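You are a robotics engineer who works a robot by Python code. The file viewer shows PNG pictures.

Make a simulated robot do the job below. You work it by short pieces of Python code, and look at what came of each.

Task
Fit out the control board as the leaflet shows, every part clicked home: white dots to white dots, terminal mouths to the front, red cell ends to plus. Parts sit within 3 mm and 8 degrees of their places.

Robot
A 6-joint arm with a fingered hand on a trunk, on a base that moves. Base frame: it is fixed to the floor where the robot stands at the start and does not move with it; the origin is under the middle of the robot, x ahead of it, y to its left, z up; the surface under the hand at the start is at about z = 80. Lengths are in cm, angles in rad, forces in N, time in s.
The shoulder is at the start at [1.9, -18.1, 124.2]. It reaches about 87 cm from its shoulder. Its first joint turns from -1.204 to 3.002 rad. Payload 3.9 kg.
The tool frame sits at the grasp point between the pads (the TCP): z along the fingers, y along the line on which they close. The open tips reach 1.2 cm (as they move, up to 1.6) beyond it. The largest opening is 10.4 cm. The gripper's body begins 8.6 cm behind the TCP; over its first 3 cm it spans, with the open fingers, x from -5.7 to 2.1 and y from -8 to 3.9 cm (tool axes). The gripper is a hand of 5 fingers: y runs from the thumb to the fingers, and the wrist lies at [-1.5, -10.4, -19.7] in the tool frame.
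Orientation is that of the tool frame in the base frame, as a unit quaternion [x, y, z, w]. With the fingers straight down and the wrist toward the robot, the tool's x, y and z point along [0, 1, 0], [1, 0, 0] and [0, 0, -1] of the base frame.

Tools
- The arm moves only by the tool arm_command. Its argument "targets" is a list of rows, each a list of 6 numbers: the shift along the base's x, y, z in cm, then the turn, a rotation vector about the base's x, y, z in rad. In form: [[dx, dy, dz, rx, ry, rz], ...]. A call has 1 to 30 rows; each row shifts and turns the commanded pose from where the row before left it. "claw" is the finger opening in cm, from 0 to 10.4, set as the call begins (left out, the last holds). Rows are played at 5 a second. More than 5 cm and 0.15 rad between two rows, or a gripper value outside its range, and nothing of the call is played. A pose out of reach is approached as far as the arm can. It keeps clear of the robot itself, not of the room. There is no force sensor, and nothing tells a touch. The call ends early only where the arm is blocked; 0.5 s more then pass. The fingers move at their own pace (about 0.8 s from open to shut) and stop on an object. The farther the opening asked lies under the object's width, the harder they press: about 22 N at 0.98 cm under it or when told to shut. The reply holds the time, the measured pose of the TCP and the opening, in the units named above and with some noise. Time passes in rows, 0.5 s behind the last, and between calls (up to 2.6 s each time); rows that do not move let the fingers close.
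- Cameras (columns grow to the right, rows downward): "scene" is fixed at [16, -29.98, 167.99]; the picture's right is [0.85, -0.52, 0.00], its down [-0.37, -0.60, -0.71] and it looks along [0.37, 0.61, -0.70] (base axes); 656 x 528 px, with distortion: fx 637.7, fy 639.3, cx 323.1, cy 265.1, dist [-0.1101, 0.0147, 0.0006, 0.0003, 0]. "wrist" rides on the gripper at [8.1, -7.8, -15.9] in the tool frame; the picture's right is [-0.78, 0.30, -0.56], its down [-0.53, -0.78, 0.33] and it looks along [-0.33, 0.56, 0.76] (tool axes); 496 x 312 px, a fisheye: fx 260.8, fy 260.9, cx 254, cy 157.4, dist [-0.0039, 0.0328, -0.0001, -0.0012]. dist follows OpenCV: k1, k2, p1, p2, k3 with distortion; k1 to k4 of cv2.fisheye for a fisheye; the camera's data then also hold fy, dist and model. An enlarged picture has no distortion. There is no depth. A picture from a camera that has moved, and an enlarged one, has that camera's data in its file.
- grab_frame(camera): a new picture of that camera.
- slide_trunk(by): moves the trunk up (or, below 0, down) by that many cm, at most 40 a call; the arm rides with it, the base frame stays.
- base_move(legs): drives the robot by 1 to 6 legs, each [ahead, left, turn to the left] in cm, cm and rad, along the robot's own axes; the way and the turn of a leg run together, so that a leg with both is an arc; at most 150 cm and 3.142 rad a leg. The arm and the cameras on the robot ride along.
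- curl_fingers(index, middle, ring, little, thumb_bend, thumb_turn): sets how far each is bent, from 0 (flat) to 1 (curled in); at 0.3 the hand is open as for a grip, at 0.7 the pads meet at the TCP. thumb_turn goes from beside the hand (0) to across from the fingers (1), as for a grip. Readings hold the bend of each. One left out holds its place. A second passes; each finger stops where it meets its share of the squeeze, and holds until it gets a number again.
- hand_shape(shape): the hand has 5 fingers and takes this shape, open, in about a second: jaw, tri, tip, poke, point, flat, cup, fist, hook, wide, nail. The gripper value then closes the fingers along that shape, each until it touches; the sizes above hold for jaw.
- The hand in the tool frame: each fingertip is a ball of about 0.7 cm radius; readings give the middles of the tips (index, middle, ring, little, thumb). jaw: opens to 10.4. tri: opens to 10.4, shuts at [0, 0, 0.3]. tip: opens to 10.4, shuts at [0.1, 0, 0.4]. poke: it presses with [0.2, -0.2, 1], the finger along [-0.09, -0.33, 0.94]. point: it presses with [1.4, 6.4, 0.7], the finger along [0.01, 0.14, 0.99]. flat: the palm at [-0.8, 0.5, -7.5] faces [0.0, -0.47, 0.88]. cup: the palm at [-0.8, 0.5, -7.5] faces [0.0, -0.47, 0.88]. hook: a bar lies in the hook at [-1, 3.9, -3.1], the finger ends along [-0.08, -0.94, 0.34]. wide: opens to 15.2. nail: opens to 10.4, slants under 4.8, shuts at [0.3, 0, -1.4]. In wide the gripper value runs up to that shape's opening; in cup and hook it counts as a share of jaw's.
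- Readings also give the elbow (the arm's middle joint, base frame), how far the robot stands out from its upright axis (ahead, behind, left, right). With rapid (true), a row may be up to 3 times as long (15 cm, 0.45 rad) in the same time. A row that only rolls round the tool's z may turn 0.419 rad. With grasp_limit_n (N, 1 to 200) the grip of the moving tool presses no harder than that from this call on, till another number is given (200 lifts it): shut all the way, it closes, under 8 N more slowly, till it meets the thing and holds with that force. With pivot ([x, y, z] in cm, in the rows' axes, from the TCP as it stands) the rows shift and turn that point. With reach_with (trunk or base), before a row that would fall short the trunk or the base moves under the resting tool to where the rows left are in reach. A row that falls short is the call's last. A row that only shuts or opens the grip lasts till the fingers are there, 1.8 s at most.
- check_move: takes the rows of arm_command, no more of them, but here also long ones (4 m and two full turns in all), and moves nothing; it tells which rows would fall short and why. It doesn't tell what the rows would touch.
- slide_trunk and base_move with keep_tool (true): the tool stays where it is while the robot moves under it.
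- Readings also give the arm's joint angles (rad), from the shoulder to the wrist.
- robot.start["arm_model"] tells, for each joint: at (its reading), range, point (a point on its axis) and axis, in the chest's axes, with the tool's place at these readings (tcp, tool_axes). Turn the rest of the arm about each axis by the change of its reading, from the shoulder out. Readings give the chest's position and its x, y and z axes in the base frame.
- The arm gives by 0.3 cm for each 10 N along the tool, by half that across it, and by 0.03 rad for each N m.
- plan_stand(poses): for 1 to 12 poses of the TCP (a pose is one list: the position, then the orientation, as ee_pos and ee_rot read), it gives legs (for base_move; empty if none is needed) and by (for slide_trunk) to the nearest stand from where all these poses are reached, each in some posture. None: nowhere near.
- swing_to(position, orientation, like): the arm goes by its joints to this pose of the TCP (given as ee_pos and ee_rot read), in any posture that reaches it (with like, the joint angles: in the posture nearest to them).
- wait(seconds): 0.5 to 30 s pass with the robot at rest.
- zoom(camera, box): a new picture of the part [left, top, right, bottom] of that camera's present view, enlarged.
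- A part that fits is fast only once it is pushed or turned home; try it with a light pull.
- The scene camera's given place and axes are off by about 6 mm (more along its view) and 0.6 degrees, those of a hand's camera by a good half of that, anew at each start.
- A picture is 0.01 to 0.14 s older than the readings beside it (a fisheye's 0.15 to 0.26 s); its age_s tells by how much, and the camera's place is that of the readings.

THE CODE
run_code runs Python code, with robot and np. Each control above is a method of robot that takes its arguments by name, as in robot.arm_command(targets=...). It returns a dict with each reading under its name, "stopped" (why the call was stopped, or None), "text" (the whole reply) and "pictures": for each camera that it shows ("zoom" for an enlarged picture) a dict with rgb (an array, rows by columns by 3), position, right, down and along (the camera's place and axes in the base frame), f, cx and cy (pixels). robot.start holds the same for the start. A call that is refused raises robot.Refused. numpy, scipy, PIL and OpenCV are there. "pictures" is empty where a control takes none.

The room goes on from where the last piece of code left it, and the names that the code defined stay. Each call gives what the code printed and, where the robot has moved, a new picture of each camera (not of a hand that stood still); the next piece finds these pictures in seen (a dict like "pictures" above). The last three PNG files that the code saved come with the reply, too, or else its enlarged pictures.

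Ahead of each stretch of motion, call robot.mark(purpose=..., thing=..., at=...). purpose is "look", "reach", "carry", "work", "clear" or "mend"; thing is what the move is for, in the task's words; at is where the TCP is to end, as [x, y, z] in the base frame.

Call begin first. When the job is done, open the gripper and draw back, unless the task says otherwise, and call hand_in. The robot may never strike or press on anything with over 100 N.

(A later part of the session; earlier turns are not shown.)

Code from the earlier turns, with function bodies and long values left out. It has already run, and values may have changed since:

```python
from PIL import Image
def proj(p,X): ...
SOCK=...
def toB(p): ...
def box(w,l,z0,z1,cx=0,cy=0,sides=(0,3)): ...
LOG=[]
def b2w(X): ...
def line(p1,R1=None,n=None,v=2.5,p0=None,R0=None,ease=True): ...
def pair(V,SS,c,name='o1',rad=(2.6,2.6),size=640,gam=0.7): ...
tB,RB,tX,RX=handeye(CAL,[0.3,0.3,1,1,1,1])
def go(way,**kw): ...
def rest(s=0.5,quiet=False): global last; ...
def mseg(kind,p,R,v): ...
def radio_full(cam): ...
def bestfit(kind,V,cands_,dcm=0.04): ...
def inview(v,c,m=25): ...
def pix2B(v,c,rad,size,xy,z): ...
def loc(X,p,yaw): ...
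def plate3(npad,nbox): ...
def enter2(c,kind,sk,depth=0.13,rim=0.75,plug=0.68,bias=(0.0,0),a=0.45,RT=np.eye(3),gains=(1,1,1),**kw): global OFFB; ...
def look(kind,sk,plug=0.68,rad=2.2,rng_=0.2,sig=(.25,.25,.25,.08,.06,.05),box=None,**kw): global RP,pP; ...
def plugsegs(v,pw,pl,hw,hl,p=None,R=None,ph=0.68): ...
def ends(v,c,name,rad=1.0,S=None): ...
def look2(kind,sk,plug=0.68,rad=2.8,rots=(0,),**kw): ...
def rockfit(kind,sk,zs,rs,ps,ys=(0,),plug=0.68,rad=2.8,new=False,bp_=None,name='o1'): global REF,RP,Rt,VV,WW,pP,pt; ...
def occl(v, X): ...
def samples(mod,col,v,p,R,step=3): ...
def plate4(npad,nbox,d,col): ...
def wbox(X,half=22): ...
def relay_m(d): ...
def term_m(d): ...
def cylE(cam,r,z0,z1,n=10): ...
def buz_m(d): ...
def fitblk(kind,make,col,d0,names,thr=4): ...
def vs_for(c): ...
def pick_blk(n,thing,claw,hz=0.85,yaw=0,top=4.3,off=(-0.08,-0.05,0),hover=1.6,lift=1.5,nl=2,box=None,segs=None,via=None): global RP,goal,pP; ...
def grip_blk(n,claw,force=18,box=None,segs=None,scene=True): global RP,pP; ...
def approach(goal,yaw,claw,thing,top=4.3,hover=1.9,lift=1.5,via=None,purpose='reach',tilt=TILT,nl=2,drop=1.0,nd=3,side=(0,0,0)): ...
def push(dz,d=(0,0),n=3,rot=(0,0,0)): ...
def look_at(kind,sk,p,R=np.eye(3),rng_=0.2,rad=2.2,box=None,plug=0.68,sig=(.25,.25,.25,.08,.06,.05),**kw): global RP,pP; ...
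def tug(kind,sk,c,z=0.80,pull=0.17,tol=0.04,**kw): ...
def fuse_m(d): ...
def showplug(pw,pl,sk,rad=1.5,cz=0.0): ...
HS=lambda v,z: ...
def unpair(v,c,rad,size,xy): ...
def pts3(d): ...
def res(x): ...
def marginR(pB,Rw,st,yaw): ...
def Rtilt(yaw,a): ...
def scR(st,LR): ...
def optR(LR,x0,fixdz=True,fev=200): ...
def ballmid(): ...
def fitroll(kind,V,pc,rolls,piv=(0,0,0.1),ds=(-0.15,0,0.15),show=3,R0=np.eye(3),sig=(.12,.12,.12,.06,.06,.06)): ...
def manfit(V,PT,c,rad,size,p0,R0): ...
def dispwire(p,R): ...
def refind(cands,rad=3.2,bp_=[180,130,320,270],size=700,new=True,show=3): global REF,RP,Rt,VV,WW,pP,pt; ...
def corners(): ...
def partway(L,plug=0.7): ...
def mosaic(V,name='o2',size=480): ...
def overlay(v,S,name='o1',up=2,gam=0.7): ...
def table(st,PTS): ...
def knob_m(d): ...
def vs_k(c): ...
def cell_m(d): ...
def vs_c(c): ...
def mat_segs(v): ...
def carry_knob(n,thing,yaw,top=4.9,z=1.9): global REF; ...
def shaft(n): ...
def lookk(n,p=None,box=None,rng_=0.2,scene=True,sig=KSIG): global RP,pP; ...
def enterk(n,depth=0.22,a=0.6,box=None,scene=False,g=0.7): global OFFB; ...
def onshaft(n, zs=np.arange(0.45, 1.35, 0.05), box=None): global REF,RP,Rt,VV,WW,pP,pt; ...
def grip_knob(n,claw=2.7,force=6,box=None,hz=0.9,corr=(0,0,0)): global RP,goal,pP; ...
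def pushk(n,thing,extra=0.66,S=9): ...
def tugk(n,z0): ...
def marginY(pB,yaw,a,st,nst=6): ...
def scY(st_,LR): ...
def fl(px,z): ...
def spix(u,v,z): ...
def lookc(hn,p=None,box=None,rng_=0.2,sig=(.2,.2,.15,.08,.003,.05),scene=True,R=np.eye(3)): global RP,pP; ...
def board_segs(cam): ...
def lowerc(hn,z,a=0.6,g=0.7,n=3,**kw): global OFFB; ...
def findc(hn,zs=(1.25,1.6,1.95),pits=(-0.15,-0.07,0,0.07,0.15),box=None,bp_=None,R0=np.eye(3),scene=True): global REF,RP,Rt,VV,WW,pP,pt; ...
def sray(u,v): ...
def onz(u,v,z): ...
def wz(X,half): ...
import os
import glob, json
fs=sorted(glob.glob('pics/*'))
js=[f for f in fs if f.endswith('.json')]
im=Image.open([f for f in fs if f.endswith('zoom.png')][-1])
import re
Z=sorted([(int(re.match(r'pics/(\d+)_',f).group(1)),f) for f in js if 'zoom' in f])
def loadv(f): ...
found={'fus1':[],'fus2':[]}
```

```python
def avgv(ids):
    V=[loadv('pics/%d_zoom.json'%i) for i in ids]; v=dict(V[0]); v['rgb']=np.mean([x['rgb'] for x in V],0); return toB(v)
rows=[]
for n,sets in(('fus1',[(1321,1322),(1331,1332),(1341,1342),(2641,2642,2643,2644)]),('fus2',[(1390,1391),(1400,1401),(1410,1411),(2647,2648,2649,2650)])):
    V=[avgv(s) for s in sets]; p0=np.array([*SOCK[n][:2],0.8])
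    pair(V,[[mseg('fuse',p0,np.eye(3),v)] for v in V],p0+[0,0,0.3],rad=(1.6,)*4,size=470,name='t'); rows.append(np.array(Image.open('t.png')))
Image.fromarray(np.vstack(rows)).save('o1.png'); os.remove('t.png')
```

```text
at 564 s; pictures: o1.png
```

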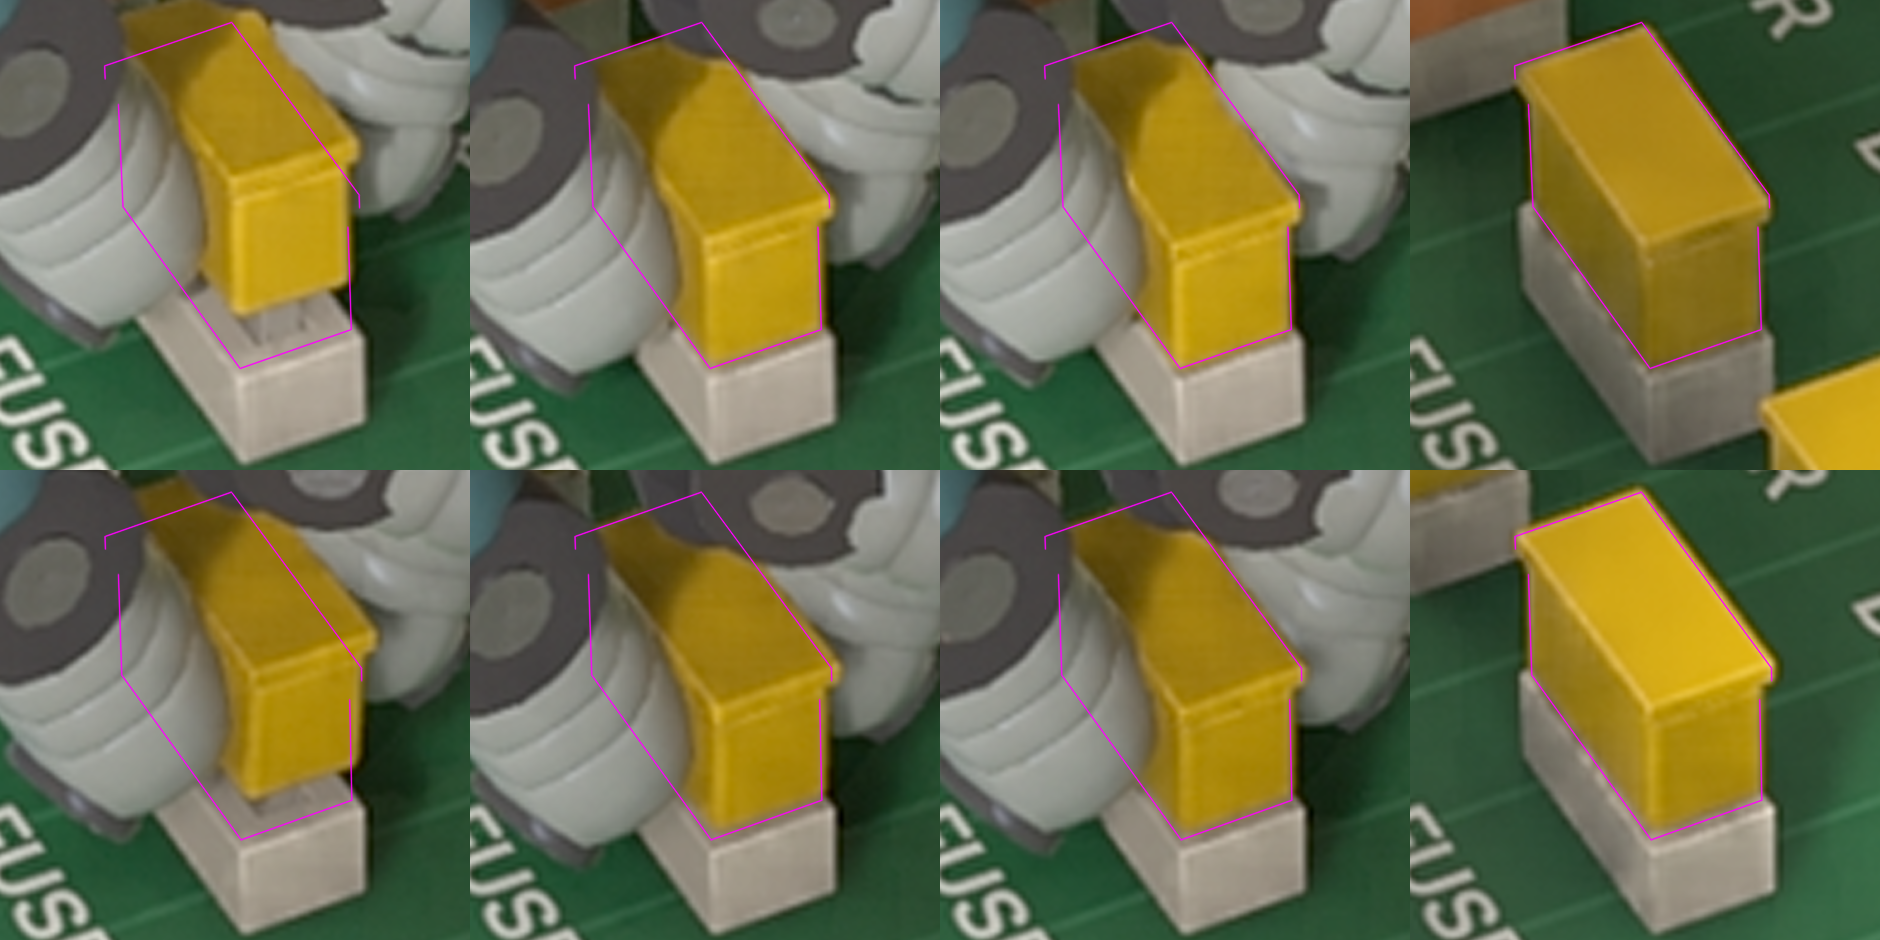

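```python
ids=[]
for i,f in Z:
    d=json.load(open(f))
    if abs(d['position'][2]-167.99)<0.1 and d['f']>3000 and i>1000:
        v=toB({**{k:(np.array(x,float) if isinstance(x,list) else x) for k,x in d.items()},'rgb':np.zeros((528,656,3),np.float32)})
        if np.linalg.norm(proj(v,np.array([0,-22.8,1.2]))[0]-[328,264])<60: ids.append(i)
print(ids)
for i,L in enumerate(LOG):
    e=RB.T@(np.array(L['ee_pos'])-tB)
    if abs(e[0])<0.8 and abs(e[1]+22.8)<0.9 and e[2]<3.4 and L['time_s']>300: print(i,L['time_s'],e.round(2),L['width'],(RB.T@(L['cmd'][0]-tB)).round(2) if 'cmd' in L else '')
grp=[]
for i in ids:
    if grp and i-grp[-1][-1]==1: grp[-1].append(i)
    else: grp.append([i])
V=[avgv(g[:2]) for g in grp[-6:]]; print(grp[-6:]); p0=np.array([0,-22.8,0.8])
pair(V,[[np.array(box(1.7,2.6,0.5,0.66,0,-22.8))+[0,0,0.8]] for v in V],p0+[0,0,0.3],rad=(1.9,)*6,size=420,name='t'); im=np.array(Image.open('t.png')); os.remove('t.png')
k=len(V)//2; Image.fromarray(np.vstack([im[:,:420*k],im[:,420*k:420*2*k]])).save('o1.png')
```

```text
[1447, 1448, 1449, 1450, 1491, 1492, 1501, 1502, 1515, 1516, 1517, 1518, 1519, 1520, 1521, 1522, 2573, 2574, 2575, 2576, 2653, 2654, 2655, 2656, 2657, 2658]
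243 323.4 [ -0.39 -22.92   3.4 ] 2.66 [ -0.44 -22.84   3.5 ]
244 324.9 [  0.05 -22.94   2.24] 0.79 [ -0.2  -22.86   1.95]
245 325.4 [  0.04 -22.93   2.24] 0.75 
246 325.9 [  0.07 -22.93   2.21] 0.75 [ -0.2  -22.86   1.65]
247 326.4 [  0.06 -22.91   2.19] 0.75 
248 328.2 [ -0.09 -23.08   3.09] 0.26 [ -0.2  -22.86   3.15]
[[1447, 1448, 1449, 1450], [1491, 1492], [1501, 1502], [1515, 1516, 1517, 1518, 1519, 1520, 1521, 1522], [2573, 2574, 2575, 2576], [2653, 2654, 2655, 2656, 2657, 2658]]
at 564 s; pictures: o1.png
```

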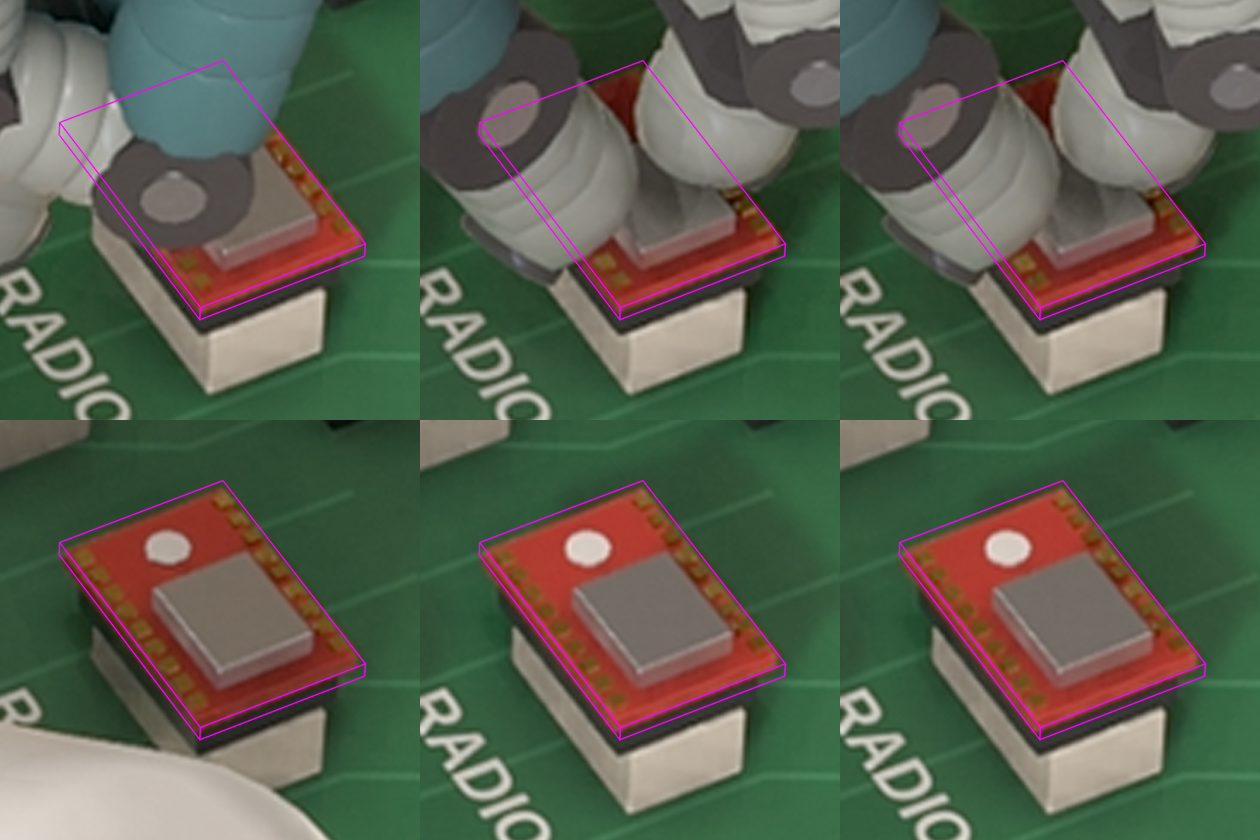

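```python
tgt=b2w([-3,-30,19])
robot.mark(purpose='clear',thing='control board',at=tgt.round(1).tolist())
way=line(tgt,v=3.2)
go(way,claw=8.0,quiet=True); rest()
a=robot.start['pictures']['scene']['rgb']; b=robot.grab_frame(camera='scene')['pictures']['scene']['rgb']
Image.fromarray(np.hstack([a,b]).astype(np.uint8)).resize((1968,792),Image.BICUBIC).save('o1.png')
z1=np.mean([robot.zoom(camera='scene',box=[240,195,400,324])['pictures']['zoom']['rgb'] for i in range(3)],0)
Image.fromarray(z1.astype(np.uint8)).resize((1312,1056),Image.BICUBIC).save('o2.png')
```

```text
t 567.0 ee [ 59.75  30.07 100.65] ee-cmd [ 0.232 -0.019 -0.042] [ 0.003 -0.003 -0.005] w 8.02 tips [0.03, 4.7, 0.43] [0.07, -4.76, 0.29]
at 567 s; pictures: scene, wrist, o1.png, o2.png
```

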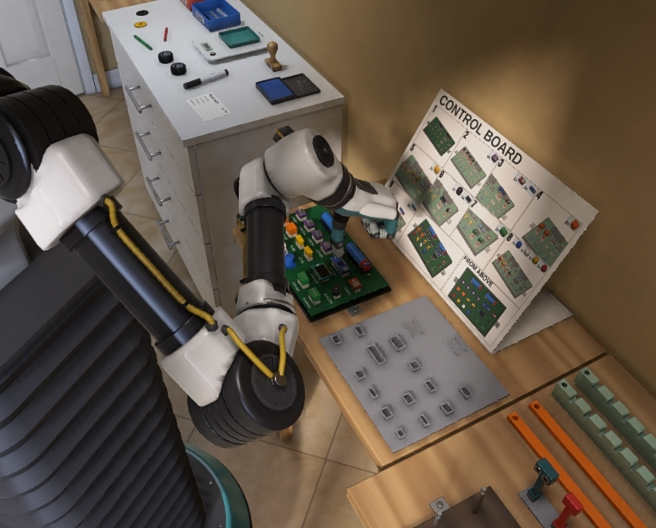

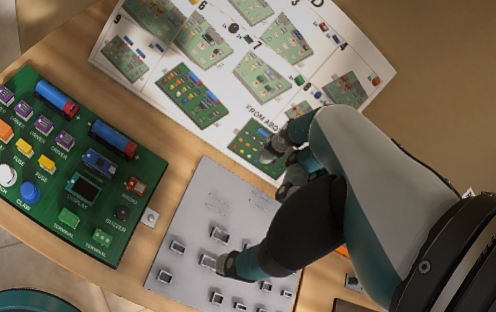

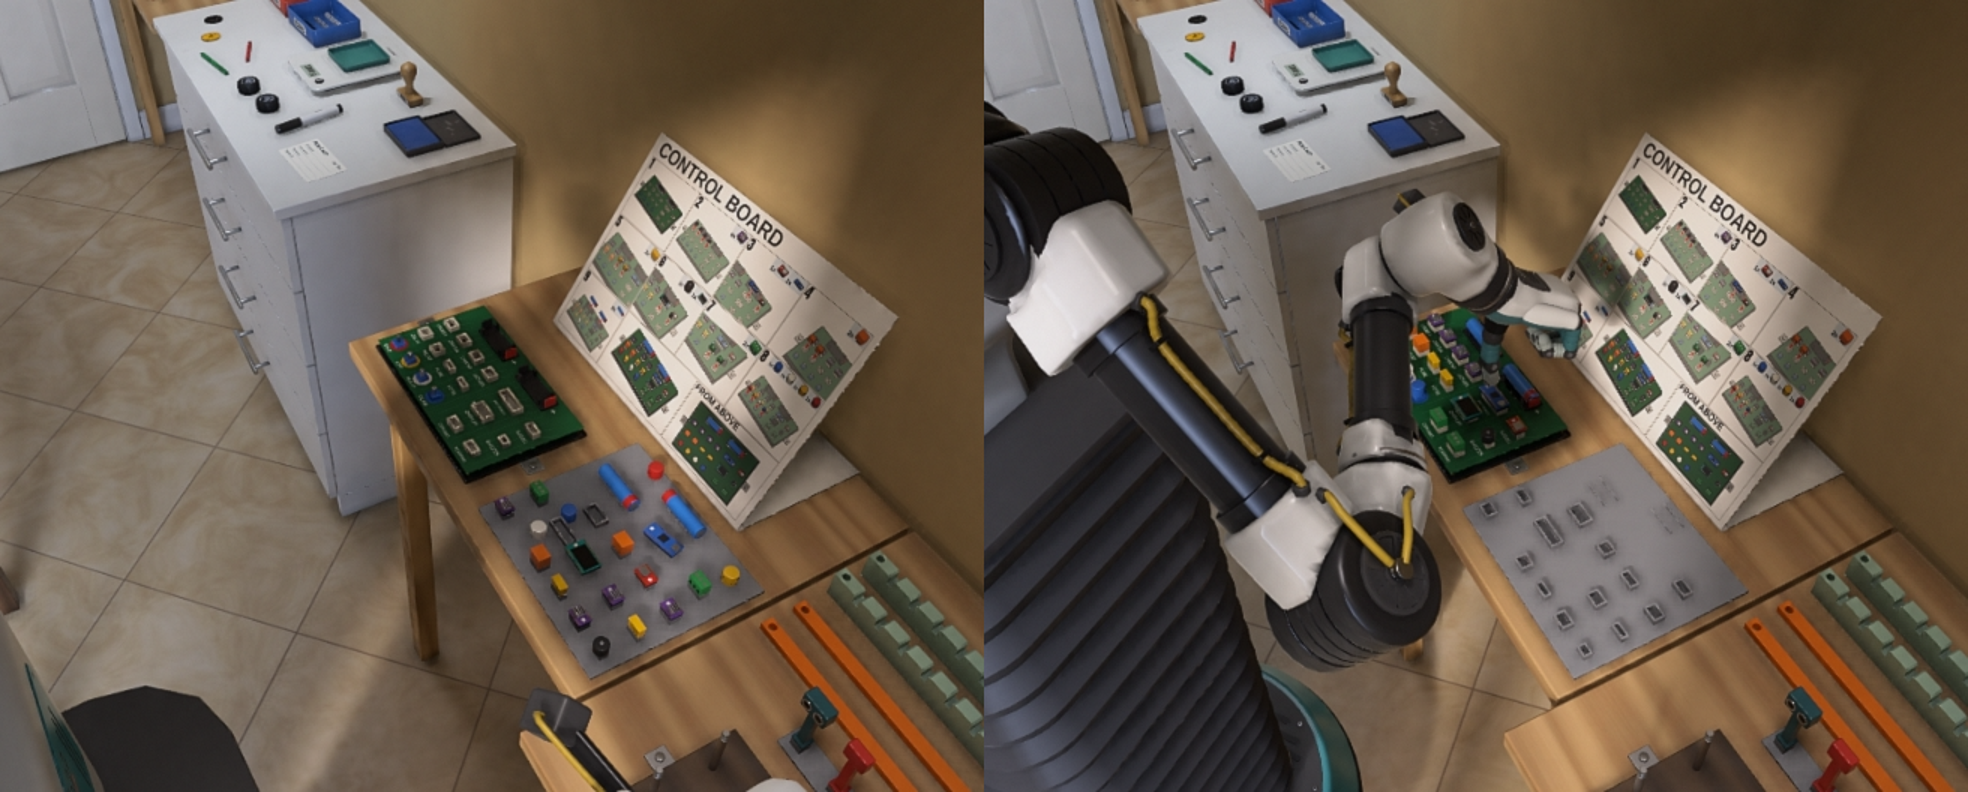

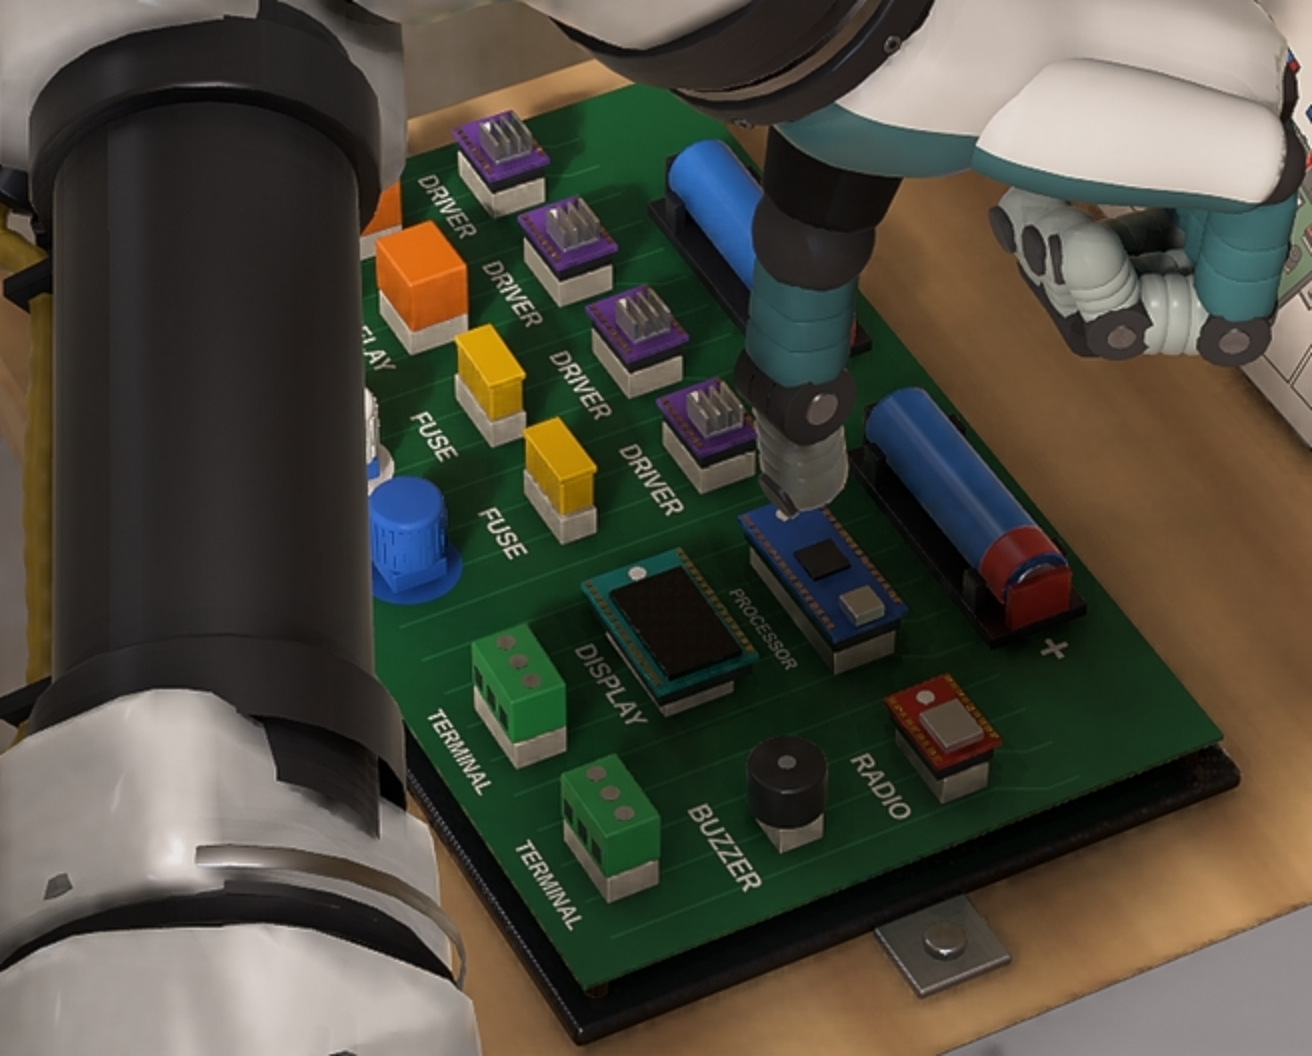

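View /workdir/runs/start0/leaf.png

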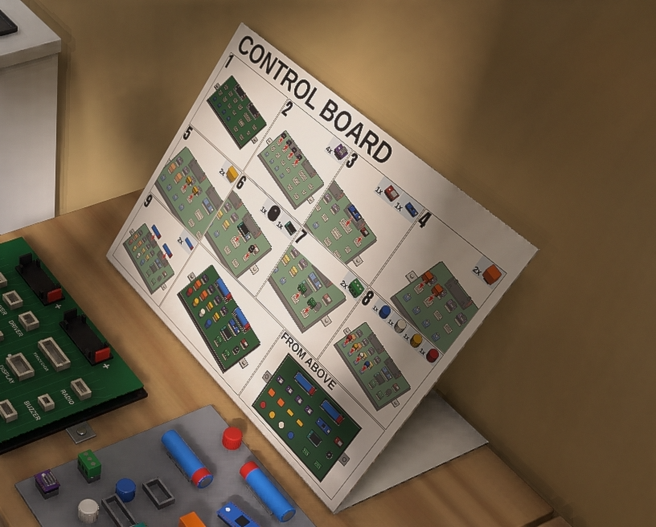

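Request:
hand_in()

```text
Handed in.
```

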